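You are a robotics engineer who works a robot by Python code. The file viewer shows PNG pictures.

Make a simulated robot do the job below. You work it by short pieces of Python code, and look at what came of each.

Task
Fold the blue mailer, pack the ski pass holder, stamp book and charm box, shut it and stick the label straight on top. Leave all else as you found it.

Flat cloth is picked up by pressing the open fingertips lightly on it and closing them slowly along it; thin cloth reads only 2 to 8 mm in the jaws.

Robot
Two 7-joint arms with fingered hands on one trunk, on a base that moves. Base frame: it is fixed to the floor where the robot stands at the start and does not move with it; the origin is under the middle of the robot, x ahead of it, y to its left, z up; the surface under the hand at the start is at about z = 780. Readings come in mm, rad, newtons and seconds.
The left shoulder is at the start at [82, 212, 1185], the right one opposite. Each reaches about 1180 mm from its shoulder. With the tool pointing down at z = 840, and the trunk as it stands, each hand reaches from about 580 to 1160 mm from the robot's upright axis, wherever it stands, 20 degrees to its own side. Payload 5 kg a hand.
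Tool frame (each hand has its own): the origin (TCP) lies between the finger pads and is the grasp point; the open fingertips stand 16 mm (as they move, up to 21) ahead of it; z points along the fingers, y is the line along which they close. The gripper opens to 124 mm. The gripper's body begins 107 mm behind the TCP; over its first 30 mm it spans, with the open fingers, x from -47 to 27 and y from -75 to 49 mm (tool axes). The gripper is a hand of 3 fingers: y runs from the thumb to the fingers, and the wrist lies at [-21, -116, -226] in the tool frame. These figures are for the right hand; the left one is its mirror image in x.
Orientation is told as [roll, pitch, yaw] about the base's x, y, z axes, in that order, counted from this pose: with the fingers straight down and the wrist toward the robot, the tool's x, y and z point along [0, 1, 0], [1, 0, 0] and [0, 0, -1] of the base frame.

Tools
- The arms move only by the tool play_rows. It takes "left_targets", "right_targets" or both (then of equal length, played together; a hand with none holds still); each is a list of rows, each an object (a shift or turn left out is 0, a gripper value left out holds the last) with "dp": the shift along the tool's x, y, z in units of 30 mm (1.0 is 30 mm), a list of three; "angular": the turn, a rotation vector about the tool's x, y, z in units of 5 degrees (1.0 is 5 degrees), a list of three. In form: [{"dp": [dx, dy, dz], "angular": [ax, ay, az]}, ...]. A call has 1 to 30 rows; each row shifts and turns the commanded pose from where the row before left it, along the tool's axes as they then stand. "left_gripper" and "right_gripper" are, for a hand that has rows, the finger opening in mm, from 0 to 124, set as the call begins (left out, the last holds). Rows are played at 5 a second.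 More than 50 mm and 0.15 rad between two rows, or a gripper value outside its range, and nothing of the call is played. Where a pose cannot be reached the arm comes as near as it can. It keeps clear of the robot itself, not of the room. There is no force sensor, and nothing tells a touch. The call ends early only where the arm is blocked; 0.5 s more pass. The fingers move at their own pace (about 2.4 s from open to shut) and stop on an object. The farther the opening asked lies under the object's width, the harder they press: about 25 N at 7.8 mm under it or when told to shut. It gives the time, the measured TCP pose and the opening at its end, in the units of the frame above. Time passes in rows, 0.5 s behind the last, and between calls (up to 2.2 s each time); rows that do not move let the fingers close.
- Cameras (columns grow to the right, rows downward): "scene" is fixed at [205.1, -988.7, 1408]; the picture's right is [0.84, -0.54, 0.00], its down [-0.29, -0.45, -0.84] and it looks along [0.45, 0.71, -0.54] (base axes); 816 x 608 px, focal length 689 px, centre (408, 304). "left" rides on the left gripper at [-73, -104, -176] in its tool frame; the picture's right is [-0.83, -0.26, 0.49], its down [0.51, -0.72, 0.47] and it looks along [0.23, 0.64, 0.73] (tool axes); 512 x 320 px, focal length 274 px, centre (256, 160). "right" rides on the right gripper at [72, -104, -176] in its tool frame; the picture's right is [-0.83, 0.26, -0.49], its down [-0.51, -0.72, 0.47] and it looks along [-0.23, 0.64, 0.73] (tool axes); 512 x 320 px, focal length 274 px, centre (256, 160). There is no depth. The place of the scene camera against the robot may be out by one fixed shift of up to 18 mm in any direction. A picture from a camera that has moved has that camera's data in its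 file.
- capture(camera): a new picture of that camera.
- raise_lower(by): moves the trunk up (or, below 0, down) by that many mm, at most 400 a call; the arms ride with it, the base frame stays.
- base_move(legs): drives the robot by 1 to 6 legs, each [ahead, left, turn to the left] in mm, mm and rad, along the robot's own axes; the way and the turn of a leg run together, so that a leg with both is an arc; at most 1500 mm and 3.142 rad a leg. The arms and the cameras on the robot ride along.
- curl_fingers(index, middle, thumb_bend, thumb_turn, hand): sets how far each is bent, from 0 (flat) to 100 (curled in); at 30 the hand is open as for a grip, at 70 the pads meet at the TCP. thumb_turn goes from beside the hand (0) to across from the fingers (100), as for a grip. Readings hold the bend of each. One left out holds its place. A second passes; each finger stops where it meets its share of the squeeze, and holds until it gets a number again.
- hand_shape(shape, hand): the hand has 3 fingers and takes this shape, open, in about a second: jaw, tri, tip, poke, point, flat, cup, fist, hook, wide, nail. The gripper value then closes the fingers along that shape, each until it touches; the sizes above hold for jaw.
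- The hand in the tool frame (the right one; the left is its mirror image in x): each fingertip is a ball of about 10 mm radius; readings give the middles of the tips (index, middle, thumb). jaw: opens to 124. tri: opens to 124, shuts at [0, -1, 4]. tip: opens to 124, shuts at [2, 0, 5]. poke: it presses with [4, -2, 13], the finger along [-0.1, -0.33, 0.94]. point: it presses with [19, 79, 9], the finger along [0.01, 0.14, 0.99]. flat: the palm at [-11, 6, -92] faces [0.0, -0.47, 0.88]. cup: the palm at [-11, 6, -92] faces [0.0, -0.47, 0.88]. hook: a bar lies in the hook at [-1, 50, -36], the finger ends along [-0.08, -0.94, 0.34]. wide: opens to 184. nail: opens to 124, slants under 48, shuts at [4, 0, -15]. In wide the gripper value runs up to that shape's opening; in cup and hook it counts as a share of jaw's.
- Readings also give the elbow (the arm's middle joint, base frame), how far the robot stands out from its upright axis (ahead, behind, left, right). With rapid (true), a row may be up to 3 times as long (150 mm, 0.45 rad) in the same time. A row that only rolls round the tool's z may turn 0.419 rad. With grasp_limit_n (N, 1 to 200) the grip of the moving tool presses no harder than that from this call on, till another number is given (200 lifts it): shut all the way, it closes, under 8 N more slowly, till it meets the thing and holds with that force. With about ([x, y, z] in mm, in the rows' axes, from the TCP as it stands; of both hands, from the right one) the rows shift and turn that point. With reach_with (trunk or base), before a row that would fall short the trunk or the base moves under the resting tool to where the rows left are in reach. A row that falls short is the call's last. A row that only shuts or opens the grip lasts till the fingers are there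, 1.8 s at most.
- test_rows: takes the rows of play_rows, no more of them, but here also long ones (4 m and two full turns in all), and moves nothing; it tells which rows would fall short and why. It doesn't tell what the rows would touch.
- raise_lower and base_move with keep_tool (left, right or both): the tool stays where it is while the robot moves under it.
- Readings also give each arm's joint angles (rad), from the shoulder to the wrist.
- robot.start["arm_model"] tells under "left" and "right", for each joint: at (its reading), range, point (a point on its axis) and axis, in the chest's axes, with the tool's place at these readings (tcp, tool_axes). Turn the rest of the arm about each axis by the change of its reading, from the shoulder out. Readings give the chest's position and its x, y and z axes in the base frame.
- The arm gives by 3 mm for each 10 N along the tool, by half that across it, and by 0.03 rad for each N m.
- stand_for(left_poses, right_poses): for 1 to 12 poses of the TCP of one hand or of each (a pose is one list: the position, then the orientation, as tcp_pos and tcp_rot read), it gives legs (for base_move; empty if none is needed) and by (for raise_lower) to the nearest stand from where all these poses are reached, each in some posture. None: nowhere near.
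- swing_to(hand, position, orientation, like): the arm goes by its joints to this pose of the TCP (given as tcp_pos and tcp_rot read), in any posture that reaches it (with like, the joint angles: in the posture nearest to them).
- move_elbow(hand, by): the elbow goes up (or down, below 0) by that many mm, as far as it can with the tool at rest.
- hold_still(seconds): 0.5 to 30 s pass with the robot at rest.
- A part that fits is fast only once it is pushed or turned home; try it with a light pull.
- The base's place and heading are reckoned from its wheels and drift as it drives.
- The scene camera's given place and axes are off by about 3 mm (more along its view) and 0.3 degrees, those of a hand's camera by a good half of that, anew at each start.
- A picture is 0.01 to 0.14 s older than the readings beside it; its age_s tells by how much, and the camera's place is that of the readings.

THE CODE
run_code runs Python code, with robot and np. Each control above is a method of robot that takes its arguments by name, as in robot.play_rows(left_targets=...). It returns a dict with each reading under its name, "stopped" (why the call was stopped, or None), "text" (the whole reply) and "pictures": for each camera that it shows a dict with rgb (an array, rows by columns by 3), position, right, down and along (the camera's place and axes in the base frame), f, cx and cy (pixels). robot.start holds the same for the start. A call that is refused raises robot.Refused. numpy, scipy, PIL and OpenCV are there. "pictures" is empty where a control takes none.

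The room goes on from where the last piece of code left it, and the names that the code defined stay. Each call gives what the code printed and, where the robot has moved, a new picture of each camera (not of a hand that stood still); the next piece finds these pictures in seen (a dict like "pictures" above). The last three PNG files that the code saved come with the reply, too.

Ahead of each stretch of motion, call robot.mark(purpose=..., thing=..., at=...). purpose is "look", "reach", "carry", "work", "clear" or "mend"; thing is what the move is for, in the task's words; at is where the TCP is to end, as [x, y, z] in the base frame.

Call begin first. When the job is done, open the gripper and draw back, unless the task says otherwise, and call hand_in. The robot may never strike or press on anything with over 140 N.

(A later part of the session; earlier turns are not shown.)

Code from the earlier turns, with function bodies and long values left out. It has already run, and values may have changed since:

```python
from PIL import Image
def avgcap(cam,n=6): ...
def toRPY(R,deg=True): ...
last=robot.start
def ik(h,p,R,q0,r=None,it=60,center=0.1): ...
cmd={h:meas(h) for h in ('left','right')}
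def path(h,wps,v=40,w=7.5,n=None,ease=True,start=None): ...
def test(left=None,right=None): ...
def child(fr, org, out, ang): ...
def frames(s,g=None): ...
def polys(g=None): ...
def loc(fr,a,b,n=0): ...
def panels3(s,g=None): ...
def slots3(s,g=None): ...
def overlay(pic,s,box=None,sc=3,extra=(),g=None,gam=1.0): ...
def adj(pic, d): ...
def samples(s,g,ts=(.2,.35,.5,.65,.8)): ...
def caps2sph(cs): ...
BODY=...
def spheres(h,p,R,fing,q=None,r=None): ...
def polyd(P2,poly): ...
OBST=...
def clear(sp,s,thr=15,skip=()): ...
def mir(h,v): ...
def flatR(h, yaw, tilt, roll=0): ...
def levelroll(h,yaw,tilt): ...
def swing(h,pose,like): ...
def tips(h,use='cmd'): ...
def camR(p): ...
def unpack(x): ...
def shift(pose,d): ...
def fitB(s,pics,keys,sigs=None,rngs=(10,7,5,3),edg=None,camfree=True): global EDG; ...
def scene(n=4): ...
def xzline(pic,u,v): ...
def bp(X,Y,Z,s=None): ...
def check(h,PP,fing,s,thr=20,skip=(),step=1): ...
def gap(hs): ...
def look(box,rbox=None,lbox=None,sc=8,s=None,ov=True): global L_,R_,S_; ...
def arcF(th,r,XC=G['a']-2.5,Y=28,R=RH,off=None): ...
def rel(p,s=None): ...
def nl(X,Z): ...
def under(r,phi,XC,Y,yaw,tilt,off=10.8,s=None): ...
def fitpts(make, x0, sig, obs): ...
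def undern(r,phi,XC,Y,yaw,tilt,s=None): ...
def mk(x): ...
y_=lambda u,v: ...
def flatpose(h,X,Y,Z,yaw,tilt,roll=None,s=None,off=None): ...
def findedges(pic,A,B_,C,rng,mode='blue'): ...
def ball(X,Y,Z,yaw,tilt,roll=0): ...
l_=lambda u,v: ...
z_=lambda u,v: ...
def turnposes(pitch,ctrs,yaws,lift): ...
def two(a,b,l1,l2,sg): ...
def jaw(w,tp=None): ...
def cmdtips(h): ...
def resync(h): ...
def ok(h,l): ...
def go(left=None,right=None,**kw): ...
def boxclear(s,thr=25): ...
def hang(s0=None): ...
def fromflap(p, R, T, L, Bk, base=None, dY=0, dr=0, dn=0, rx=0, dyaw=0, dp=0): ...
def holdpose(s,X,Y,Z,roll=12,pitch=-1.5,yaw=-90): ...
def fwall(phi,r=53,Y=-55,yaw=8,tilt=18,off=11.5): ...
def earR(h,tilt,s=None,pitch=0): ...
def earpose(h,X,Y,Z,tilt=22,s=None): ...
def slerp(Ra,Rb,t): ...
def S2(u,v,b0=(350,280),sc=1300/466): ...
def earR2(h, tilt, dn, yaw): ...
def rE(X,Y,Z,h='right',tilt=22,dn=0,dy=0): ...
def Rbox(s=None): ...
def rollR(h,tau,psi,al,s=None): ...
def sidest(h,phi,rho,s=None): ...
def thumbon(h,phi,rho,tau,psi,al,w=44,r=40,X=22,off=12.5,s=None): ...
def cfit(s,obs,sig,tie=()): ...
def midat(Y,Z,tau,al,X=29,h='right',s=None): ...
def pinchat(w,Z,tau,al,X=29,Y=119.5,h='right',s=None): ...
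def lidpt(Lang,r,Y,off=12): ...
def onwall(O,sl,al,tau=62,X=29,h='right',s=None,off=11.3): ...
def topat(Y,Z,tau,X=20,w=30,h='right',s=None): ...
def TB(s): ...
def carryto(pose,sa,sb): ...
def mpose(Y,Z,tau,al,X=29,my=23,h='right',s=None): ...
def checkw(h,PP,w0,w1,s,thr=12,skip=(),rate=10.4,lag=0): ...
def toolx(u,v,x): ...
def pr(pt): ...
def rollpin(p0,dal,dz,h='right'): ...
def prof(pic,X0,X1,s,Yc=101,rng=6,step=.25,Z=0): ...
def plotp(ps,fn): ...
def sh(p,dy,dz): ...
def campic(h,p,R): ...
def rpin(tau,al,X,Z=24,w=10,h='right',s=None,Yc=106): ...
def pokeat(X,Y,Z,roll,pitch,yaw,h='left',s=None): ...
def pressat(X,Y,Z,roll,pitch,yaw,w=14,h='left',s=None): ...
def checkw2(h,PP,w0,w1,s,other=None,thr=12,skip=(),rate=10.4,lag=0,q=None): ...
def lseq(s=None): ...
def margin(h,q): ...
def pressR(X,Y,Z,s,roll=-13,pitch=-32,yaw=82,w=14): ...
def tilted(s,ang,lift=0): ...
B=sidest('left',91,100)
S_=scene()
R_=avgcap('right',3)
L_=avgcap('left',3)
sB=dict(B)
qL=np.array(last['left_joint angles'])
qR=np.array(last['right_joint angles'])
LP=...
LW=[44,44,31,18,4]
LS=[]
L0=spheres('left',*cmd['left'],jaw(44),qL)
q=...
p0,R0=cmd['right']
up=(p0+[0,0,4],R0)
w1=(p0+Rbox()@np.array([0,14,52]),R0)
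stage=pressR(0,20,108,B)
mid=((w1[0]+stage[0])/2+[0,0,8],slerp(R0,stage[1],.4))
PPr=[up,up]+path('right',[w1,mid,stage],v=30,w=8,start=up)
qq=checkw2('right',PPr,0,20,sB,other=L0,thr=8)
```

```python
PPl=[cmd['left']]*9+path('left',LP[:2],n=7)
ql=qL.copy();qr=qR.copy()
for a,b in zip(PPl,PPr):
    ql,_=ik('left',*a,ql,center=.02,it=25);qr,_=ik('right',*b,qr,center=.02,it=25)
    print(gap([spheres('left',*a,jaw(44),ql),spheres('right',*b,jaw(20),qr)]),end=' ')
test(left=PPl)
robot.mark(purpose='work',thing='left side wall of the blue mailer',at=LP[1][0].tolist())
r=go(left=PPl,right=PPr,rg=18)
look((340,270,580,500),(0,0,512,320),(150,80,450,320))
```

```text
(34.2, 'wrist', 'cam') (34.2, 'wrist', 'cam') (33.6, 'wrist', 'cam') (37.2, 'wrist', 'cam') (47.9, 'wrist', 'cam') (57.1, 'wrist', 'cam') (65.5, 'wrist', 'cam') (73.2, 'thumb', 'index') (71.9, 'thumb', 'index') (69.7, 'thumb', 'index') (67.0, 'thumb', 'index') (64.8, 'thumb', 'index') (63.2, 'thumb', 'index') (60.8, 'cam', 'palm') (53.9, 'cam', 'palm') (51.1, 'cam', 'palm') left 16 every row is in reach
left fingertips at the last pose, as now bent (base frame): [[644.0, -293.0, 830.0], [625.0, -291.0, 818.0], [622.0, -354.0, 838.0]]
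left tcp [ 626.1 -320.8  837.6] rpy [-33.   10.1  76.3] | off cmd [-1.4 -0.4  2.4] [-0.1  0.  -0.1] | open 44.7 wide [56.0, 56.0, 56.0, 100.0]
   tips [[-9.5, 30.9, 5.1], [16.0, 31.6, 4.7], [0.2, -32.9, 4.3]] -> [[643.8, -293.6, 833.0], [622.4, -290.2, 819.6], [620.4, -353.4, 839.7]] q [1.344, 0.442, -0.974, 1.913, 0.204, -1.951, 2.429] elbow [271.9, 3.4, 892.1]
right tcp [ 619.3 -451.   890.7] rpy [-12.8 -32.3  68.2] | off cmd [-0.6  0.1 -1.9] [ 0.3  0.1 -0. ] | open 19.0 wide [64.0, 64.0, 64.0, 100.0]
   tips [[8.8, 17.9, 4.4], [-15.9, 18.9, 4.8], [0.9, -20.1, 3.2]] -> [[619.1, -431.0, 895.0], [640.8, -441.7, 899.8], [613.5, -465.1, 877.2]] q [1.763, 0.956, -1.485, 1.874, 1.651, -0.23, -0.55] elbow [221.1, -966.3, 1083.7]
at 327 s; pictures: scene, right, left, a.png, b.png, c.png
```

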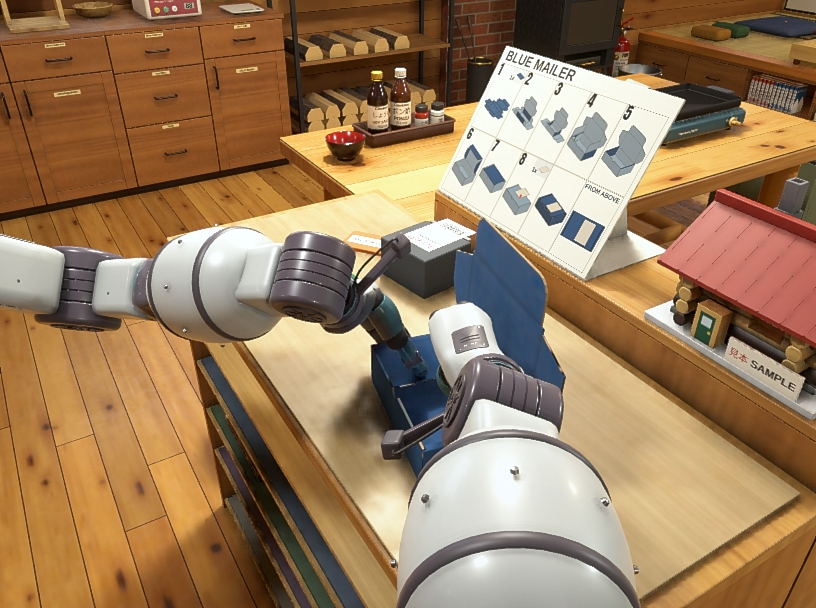

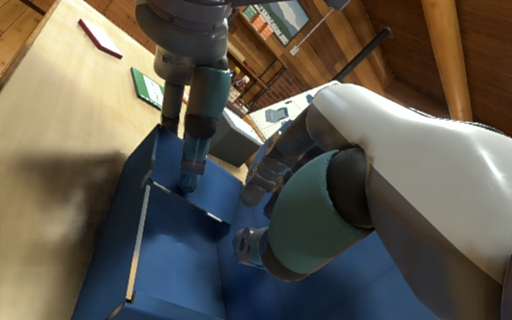

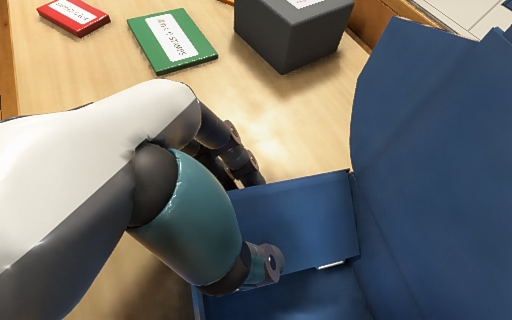

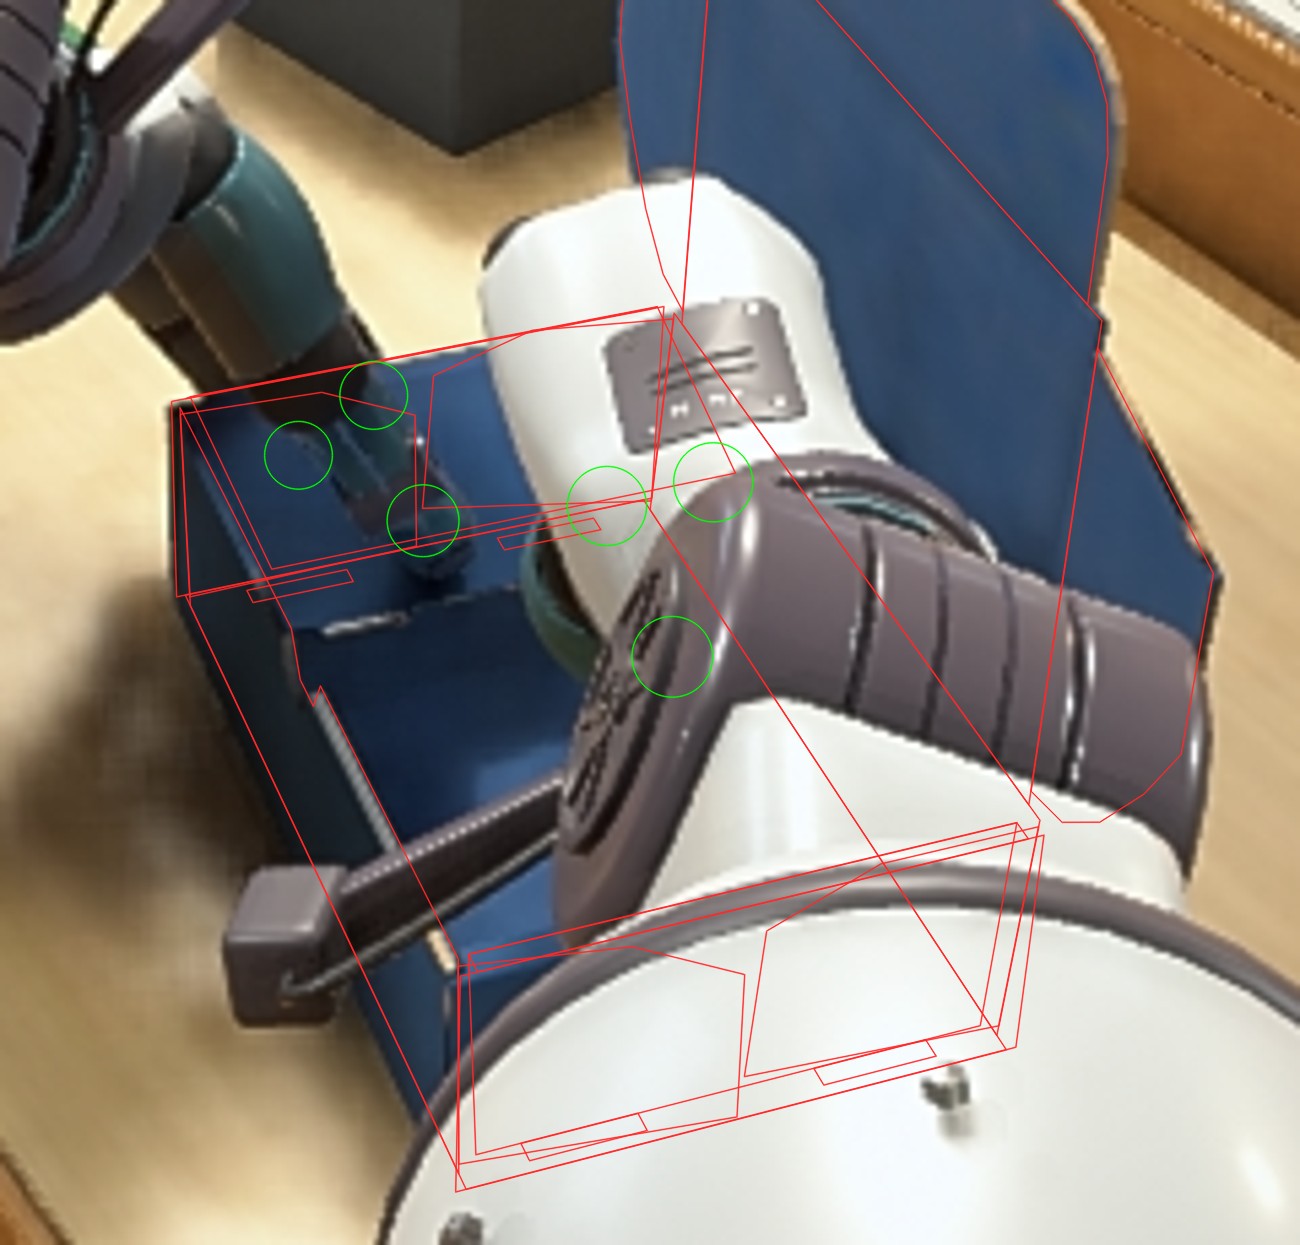

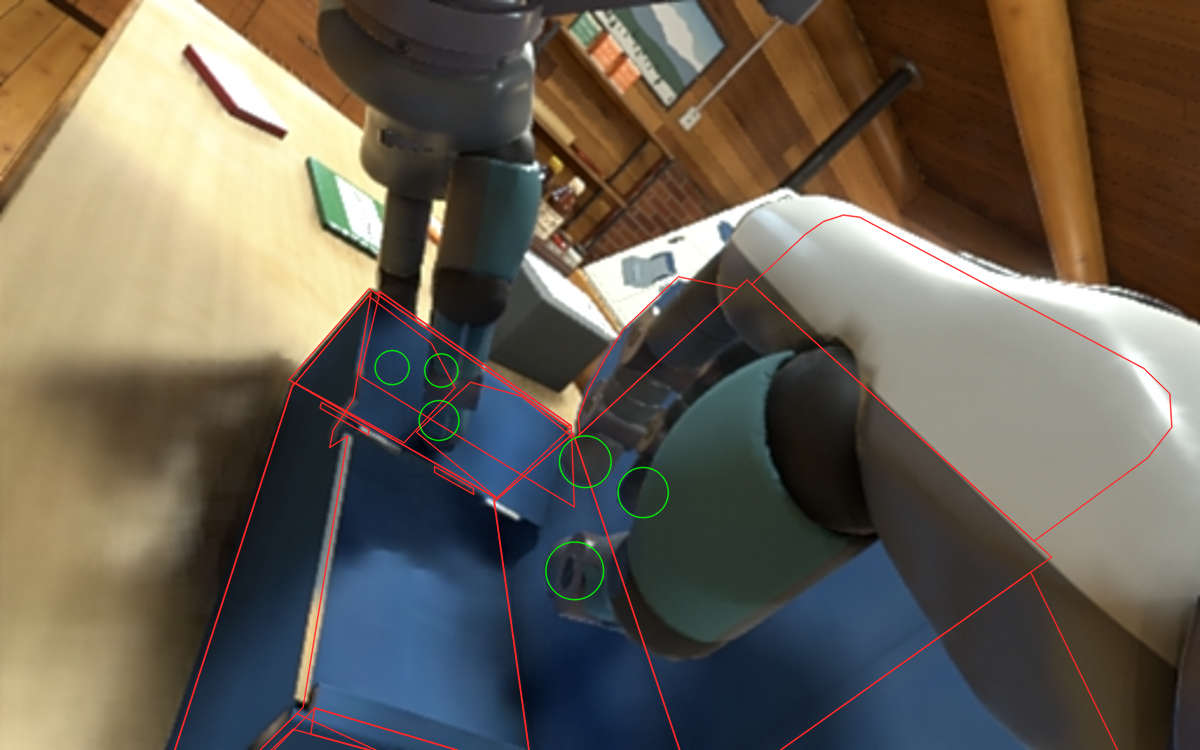

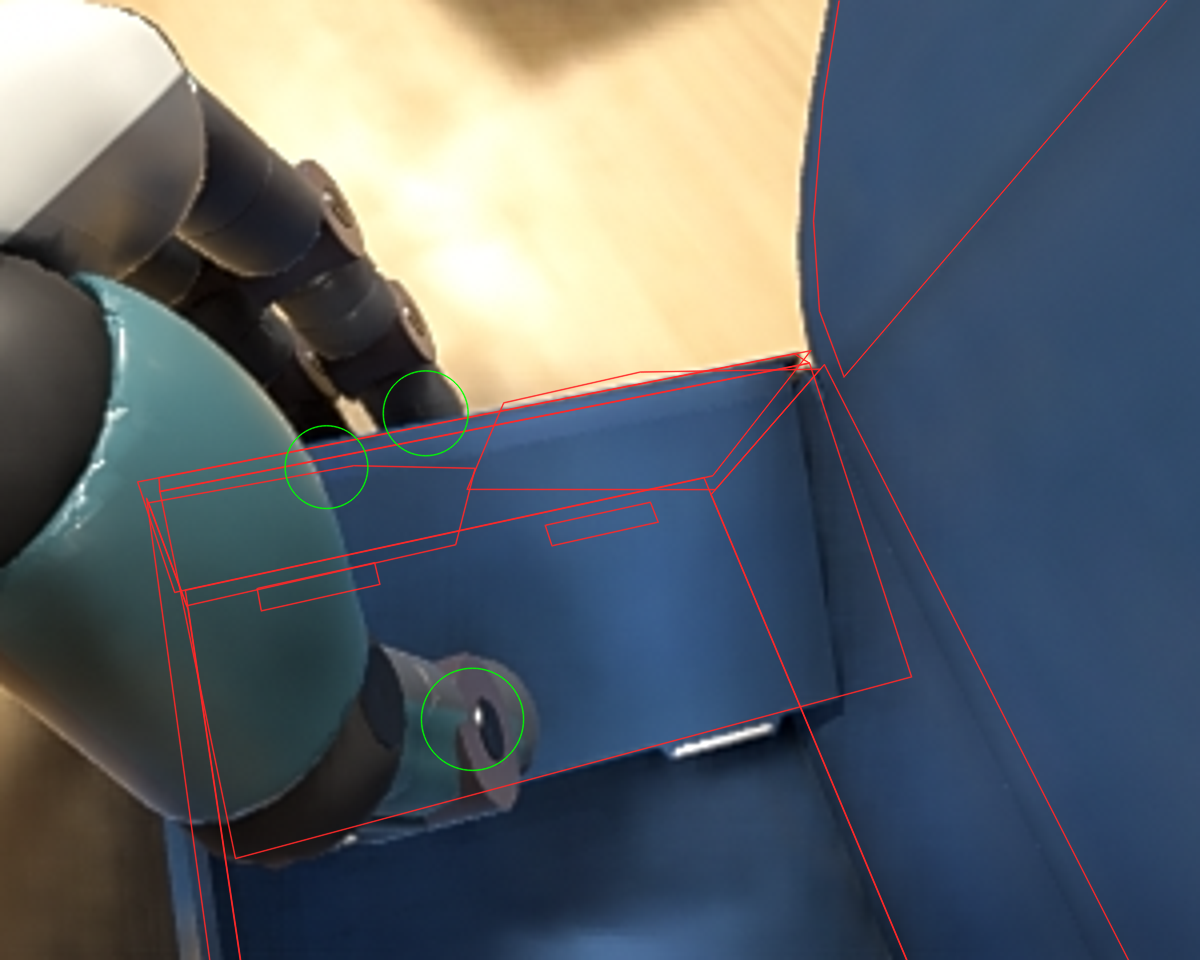

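```python
PPa=path('left',[LP[2]],n=3);PPb=path('left',[LP[3]],n=3,start=LP[2])
go(left=PPa,lg=31)
go(left=PPb,lg=18)
look((340,270,580,500),(60,80,300,300),(150,80,450,320))
```

```text
left tcp [ 629.4 -315.5  830.8] rpy [-35.1   7.   76.3] | off cmd [ 1.  -0.6  1.6] [-0.  -0.1 -0. ] | open 36.2 wide [60.0, 59.0, 58.0, 100.0]
   tips [[-8.3, 24.9, 5.1], [14.6, 27.2, 4.6], [-1.5, -30.1, 3.8]] -> [[644.7, -293.7, 828.4], [626.4, -288.5, 815.4], [625.6, -345.6, 832.2]] q [1.34, 0.45, -1.014, 1.915, 0.134, -1.943, 2.44] elbow [269.5, 5.6, 892.9]
left tcp [ 629.  -309.8  827.9] rpy [-35.    5.   76.3] | off cmd [-0.8 -0.7  2.1] [ 0.  -0.  -0.1] | open 22.5 wide [68.0, 66.0, 63.0, 100.0]
   tips [[-8.4, 16.4, 3.1], [16.5, 17.3, 3.2], [-1.1, -19.3, 2.1]] -> [[641.3, -295.8, 828.7], [621.5, -291.3, 814.4], [626.5, -329.1, 828.5]] q [1.342, 0.457, -1.03, 1.911, 0.112, -1.946, 2.429] elbow [266.3, 9.3, 893.1]
at 330 s; pictures: scene, left, a.png, b.png, c.png
```

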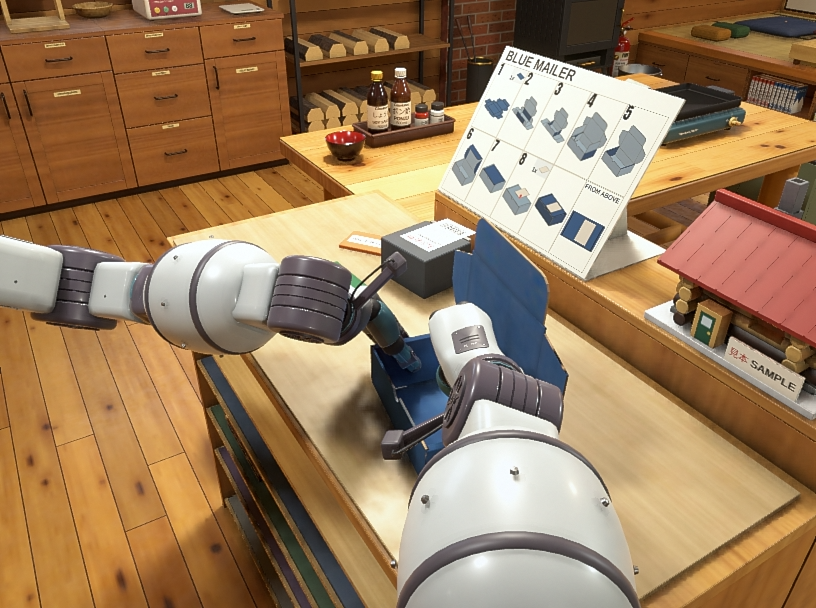

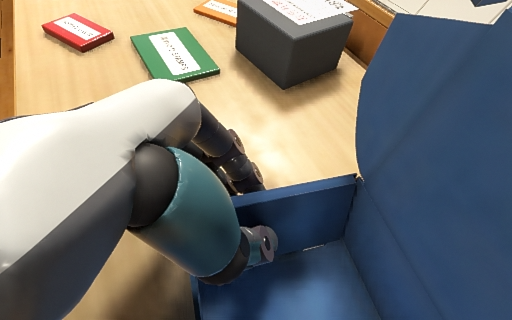

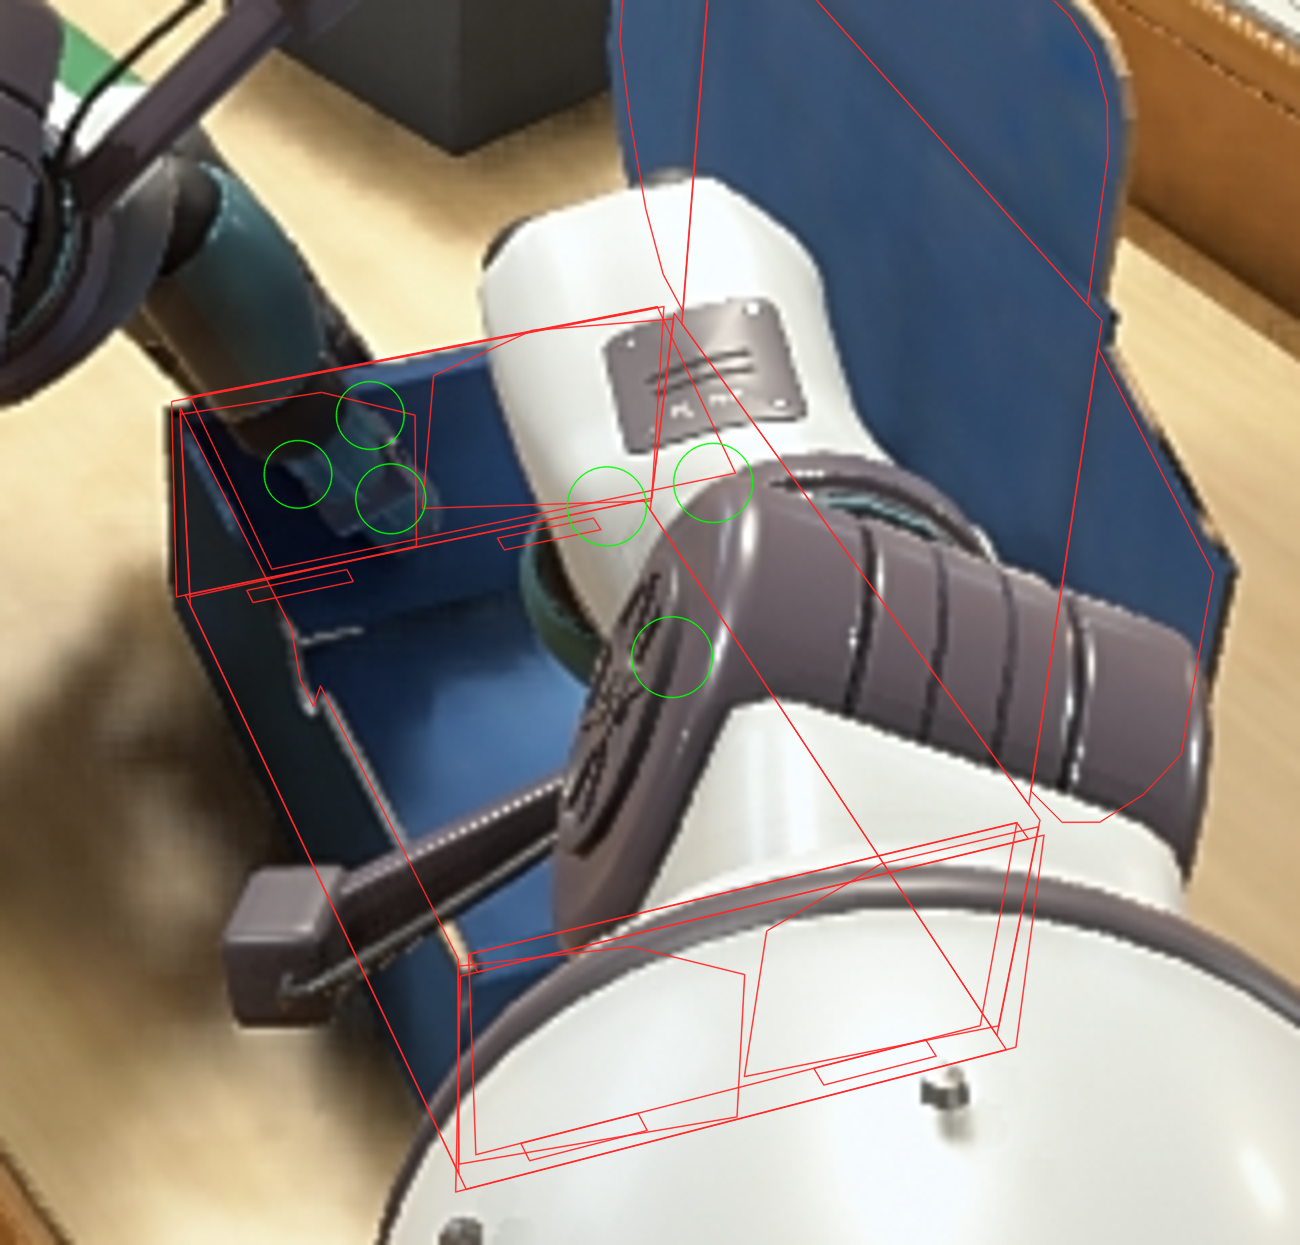

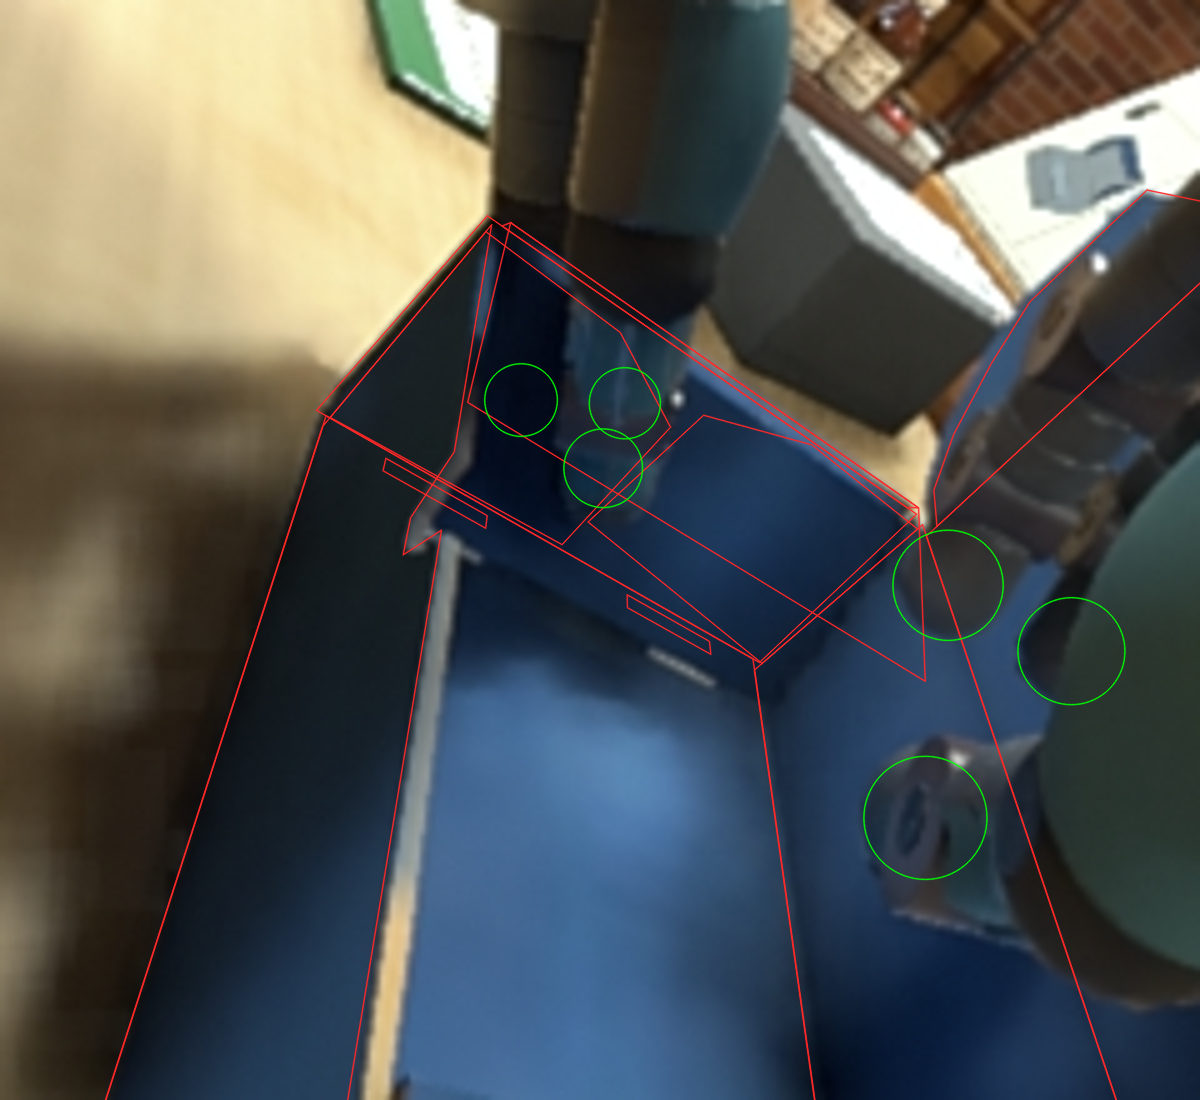

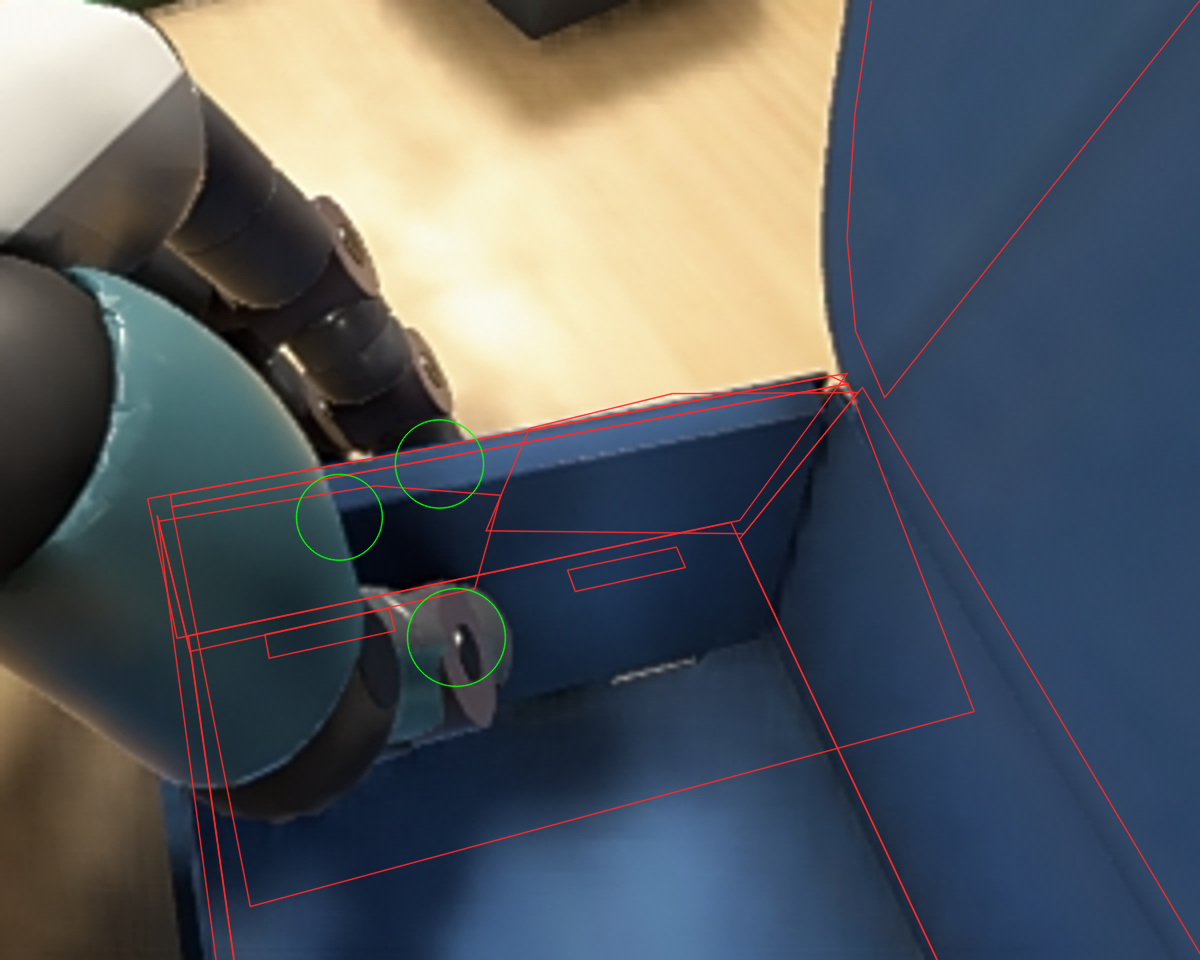

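```python
PL=rpin(55,6,14,Z=28,h='left')
PPl=path('left',[PL],n=4)
PPr=path('right',[pressR(-12,-25,100,B),pressR(-16,-70,96,B)],v=20,w=8)
print(len(PPr))
ql=np.array(last['left_joint angles']);Lp=spheres('left',*PL,jaw(8),ql)
qq=checkw2('right',PPr,18,14,B,other=Lp,thr=10,skip=('I-','R-'))
robot.mark(purpose='work',thing='left inner wall of the blue mailer',at=PL[0].tolist())
r=go(left=PPl,right=PPr,lg=4,rg=14,grasp_limit_n=20)
look((340,270,580,500),(60,80,300,300),(150,80,450,320))
```

```text
6
left tcp [ 631.1 -307.8  827.8] rpy [-35.7   6.2  76. ] | off cmd [-3.1 -2.3  9.1] [-0.4 -0.6 -0.3] | open 19.7 wide [68.0, 67.0, 63.0, 100.0]
   tips [[-9.2, 15.5, 3.5], [14.7, 16.1, 3.8], [-1.4, -18.9, 3.2]] -> [[644.1, -294.9, 828.6], [625.2, -291.2, 814.5], [629.4, -326.9, 828.1]] q [1.335, 0.464, -1.014, 1.911, 0.122, -1.923, 2.431] elbow [264.1, 12.8, 890.5]
right tcp [ 656.4 -364.9  879.7] rpy [-12.7 -32.1  68.1] | off cmd [-0.3  2.5 -0.9] [ 0.2  0.2 -0.1] | open 13.5 wide [66.0, 66.0, 66.0, 100.0]
   tips [[8.7, 17.6, 4.9], [-15.7, 17.1, 4.2], [0.0, -17.2, 3.2]] -> [[656.4, -345.0, 883.4], [677.0, -357.2, 888.3], [652.2, -377.1, 867.9]] q [1.775, 0.77, -1.497, 1.761, 1.337, -0.236, -0.234] elbow [283.0, -906.0, 1067.8]
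at 332 s; pictures: scene, right, left, a.png, b.png, c.png
```

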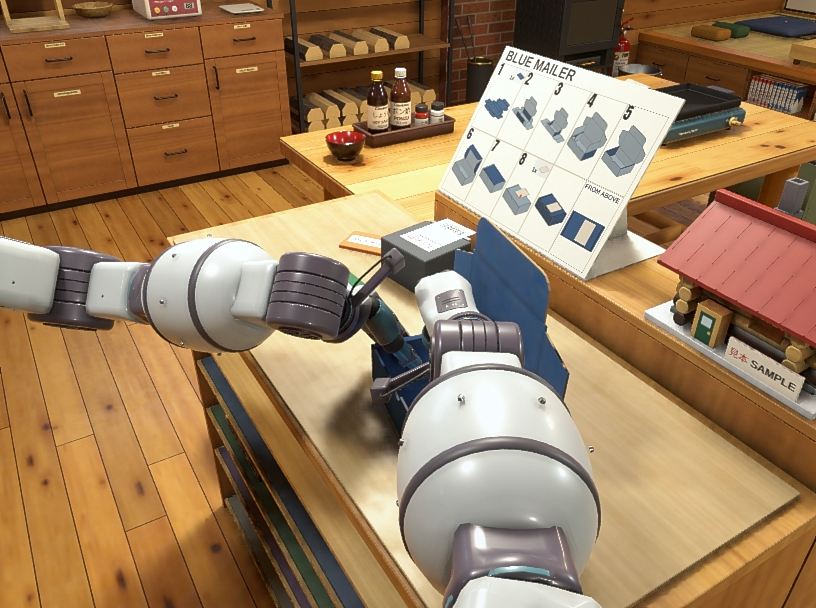

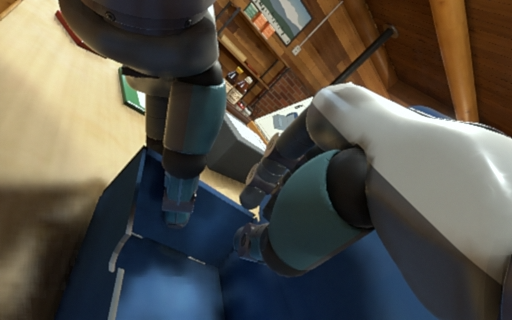

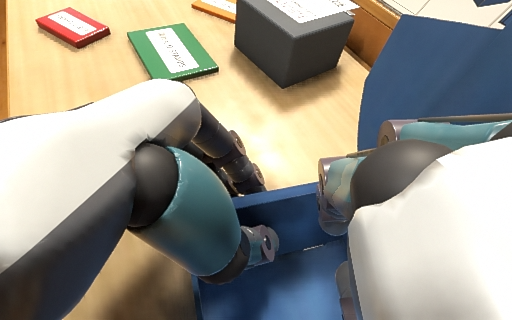

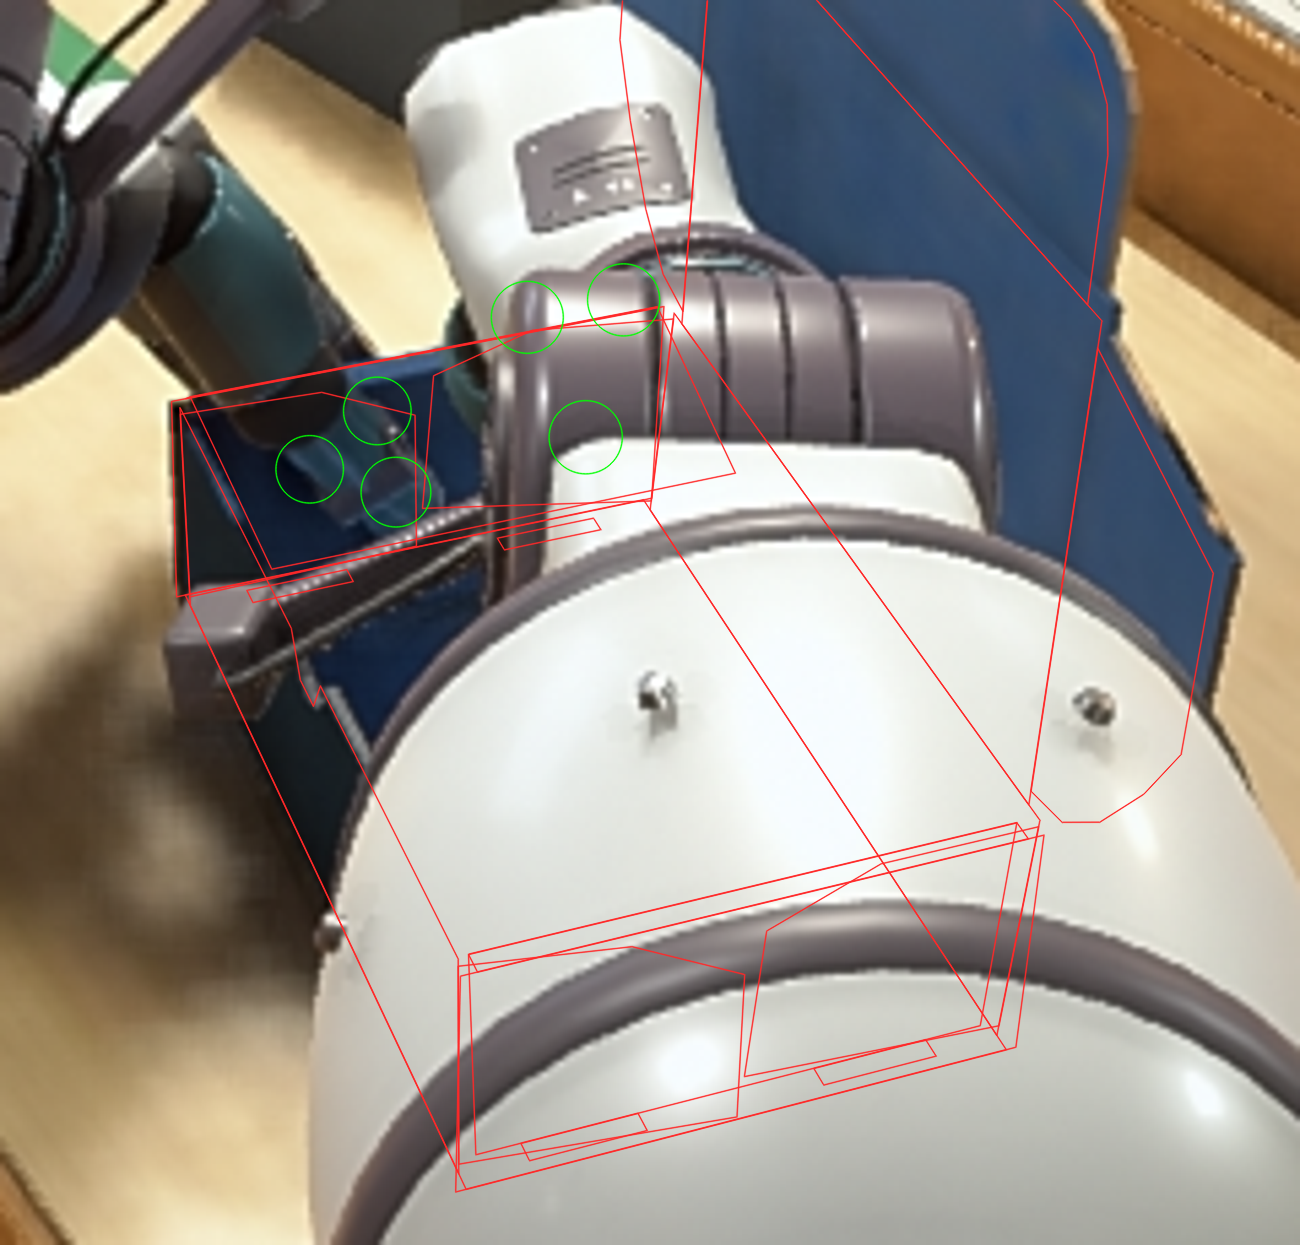

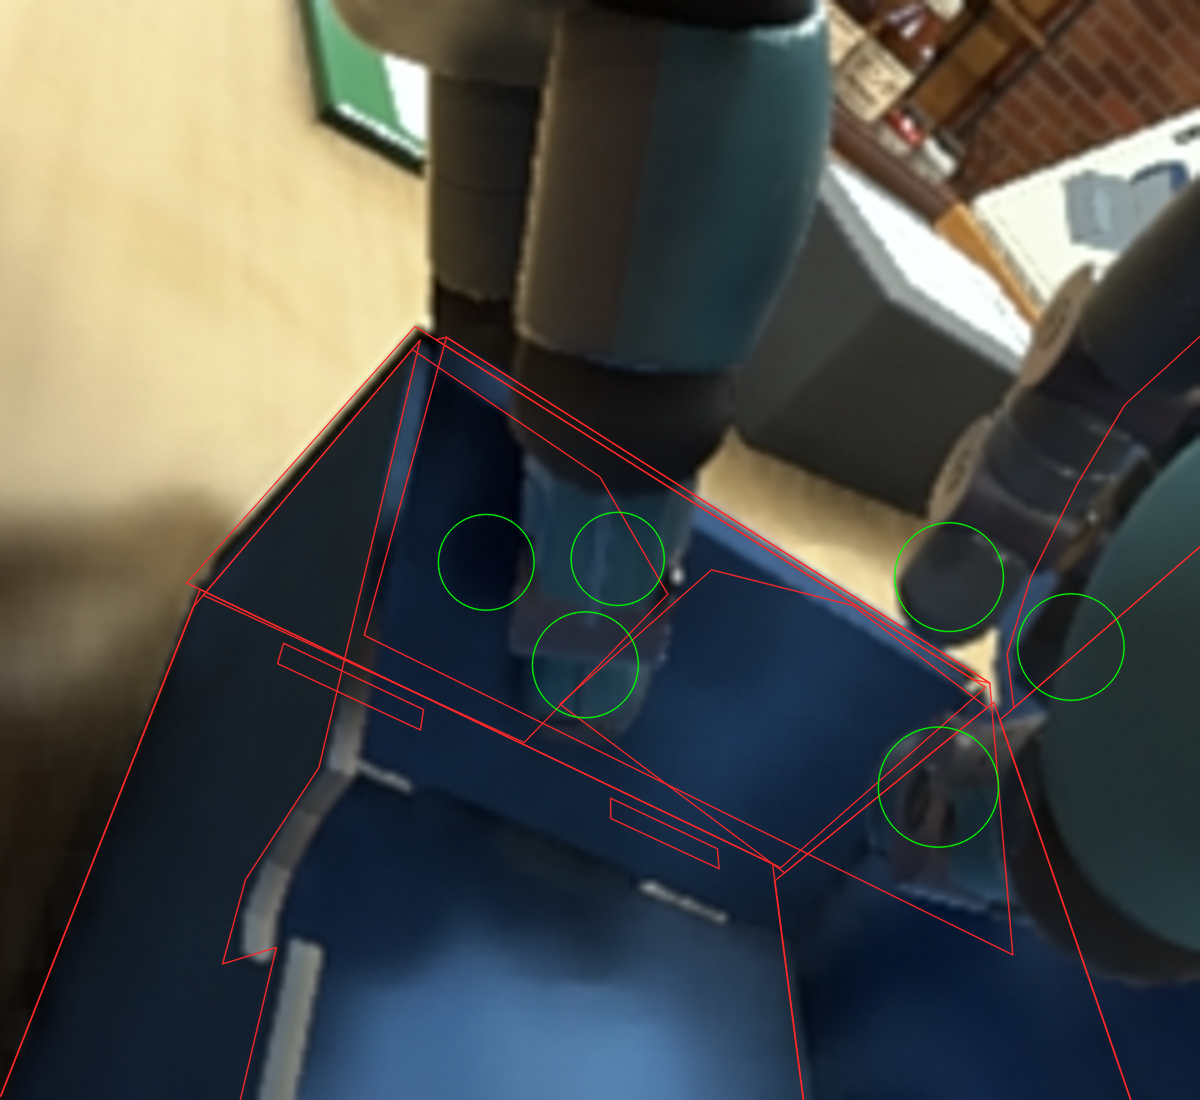

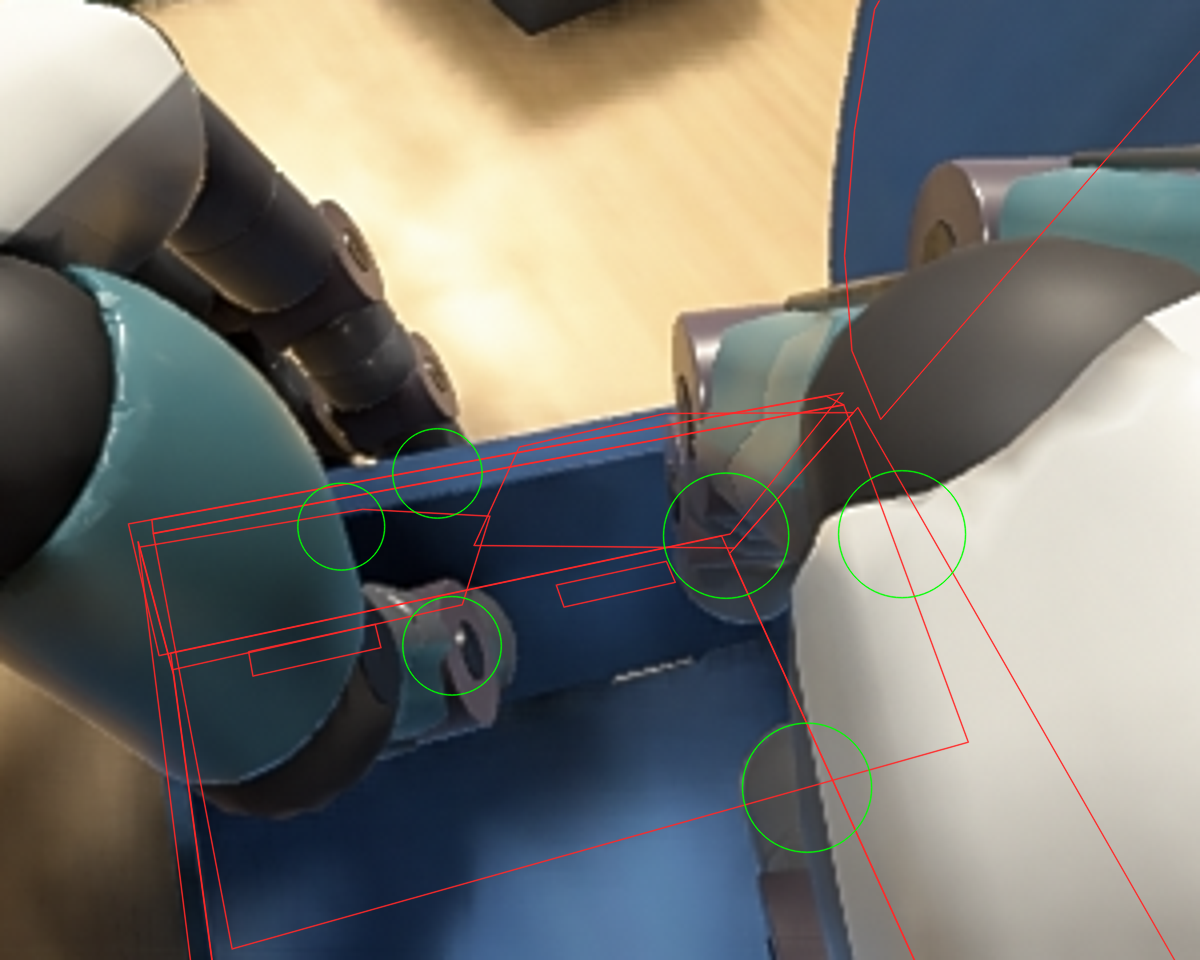

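```python
PL2=(PL[0]+[-1,-1,9.5],PL[1])
r=go(left=path('left',[PL2],n=3)+[PL2]*3,lg=0,grasp_limit_n=28)
look(None,(60,80,300,300),(150,80,450,320))
```

```text
left tcp [ 633.3 -306.4  829.2] rpy [-35.2   6.   76.3] | off cmd [0.1 0.1 1. ] [-0.1 -0.2 -0. ] | open 19.6 wide [68.0, 66.0, 64.0, 100.0]
   tips [[-8.0, 15.6, 4.0], [16.2, 17.3, 4.1], [-1.4, -18.7, 2.0]] -> [[645.6, -293.3, 828.9], [626.5, -288.4, 814.8], [631.1, -325.1, 830.3]] q [1.339, 0.463, -1.011, 1.911, 0.124, -1.934, 2.423] elbow [265.0, 6.7, 889.1]
at 333 s; pictures: scene, b.png, c.png
```

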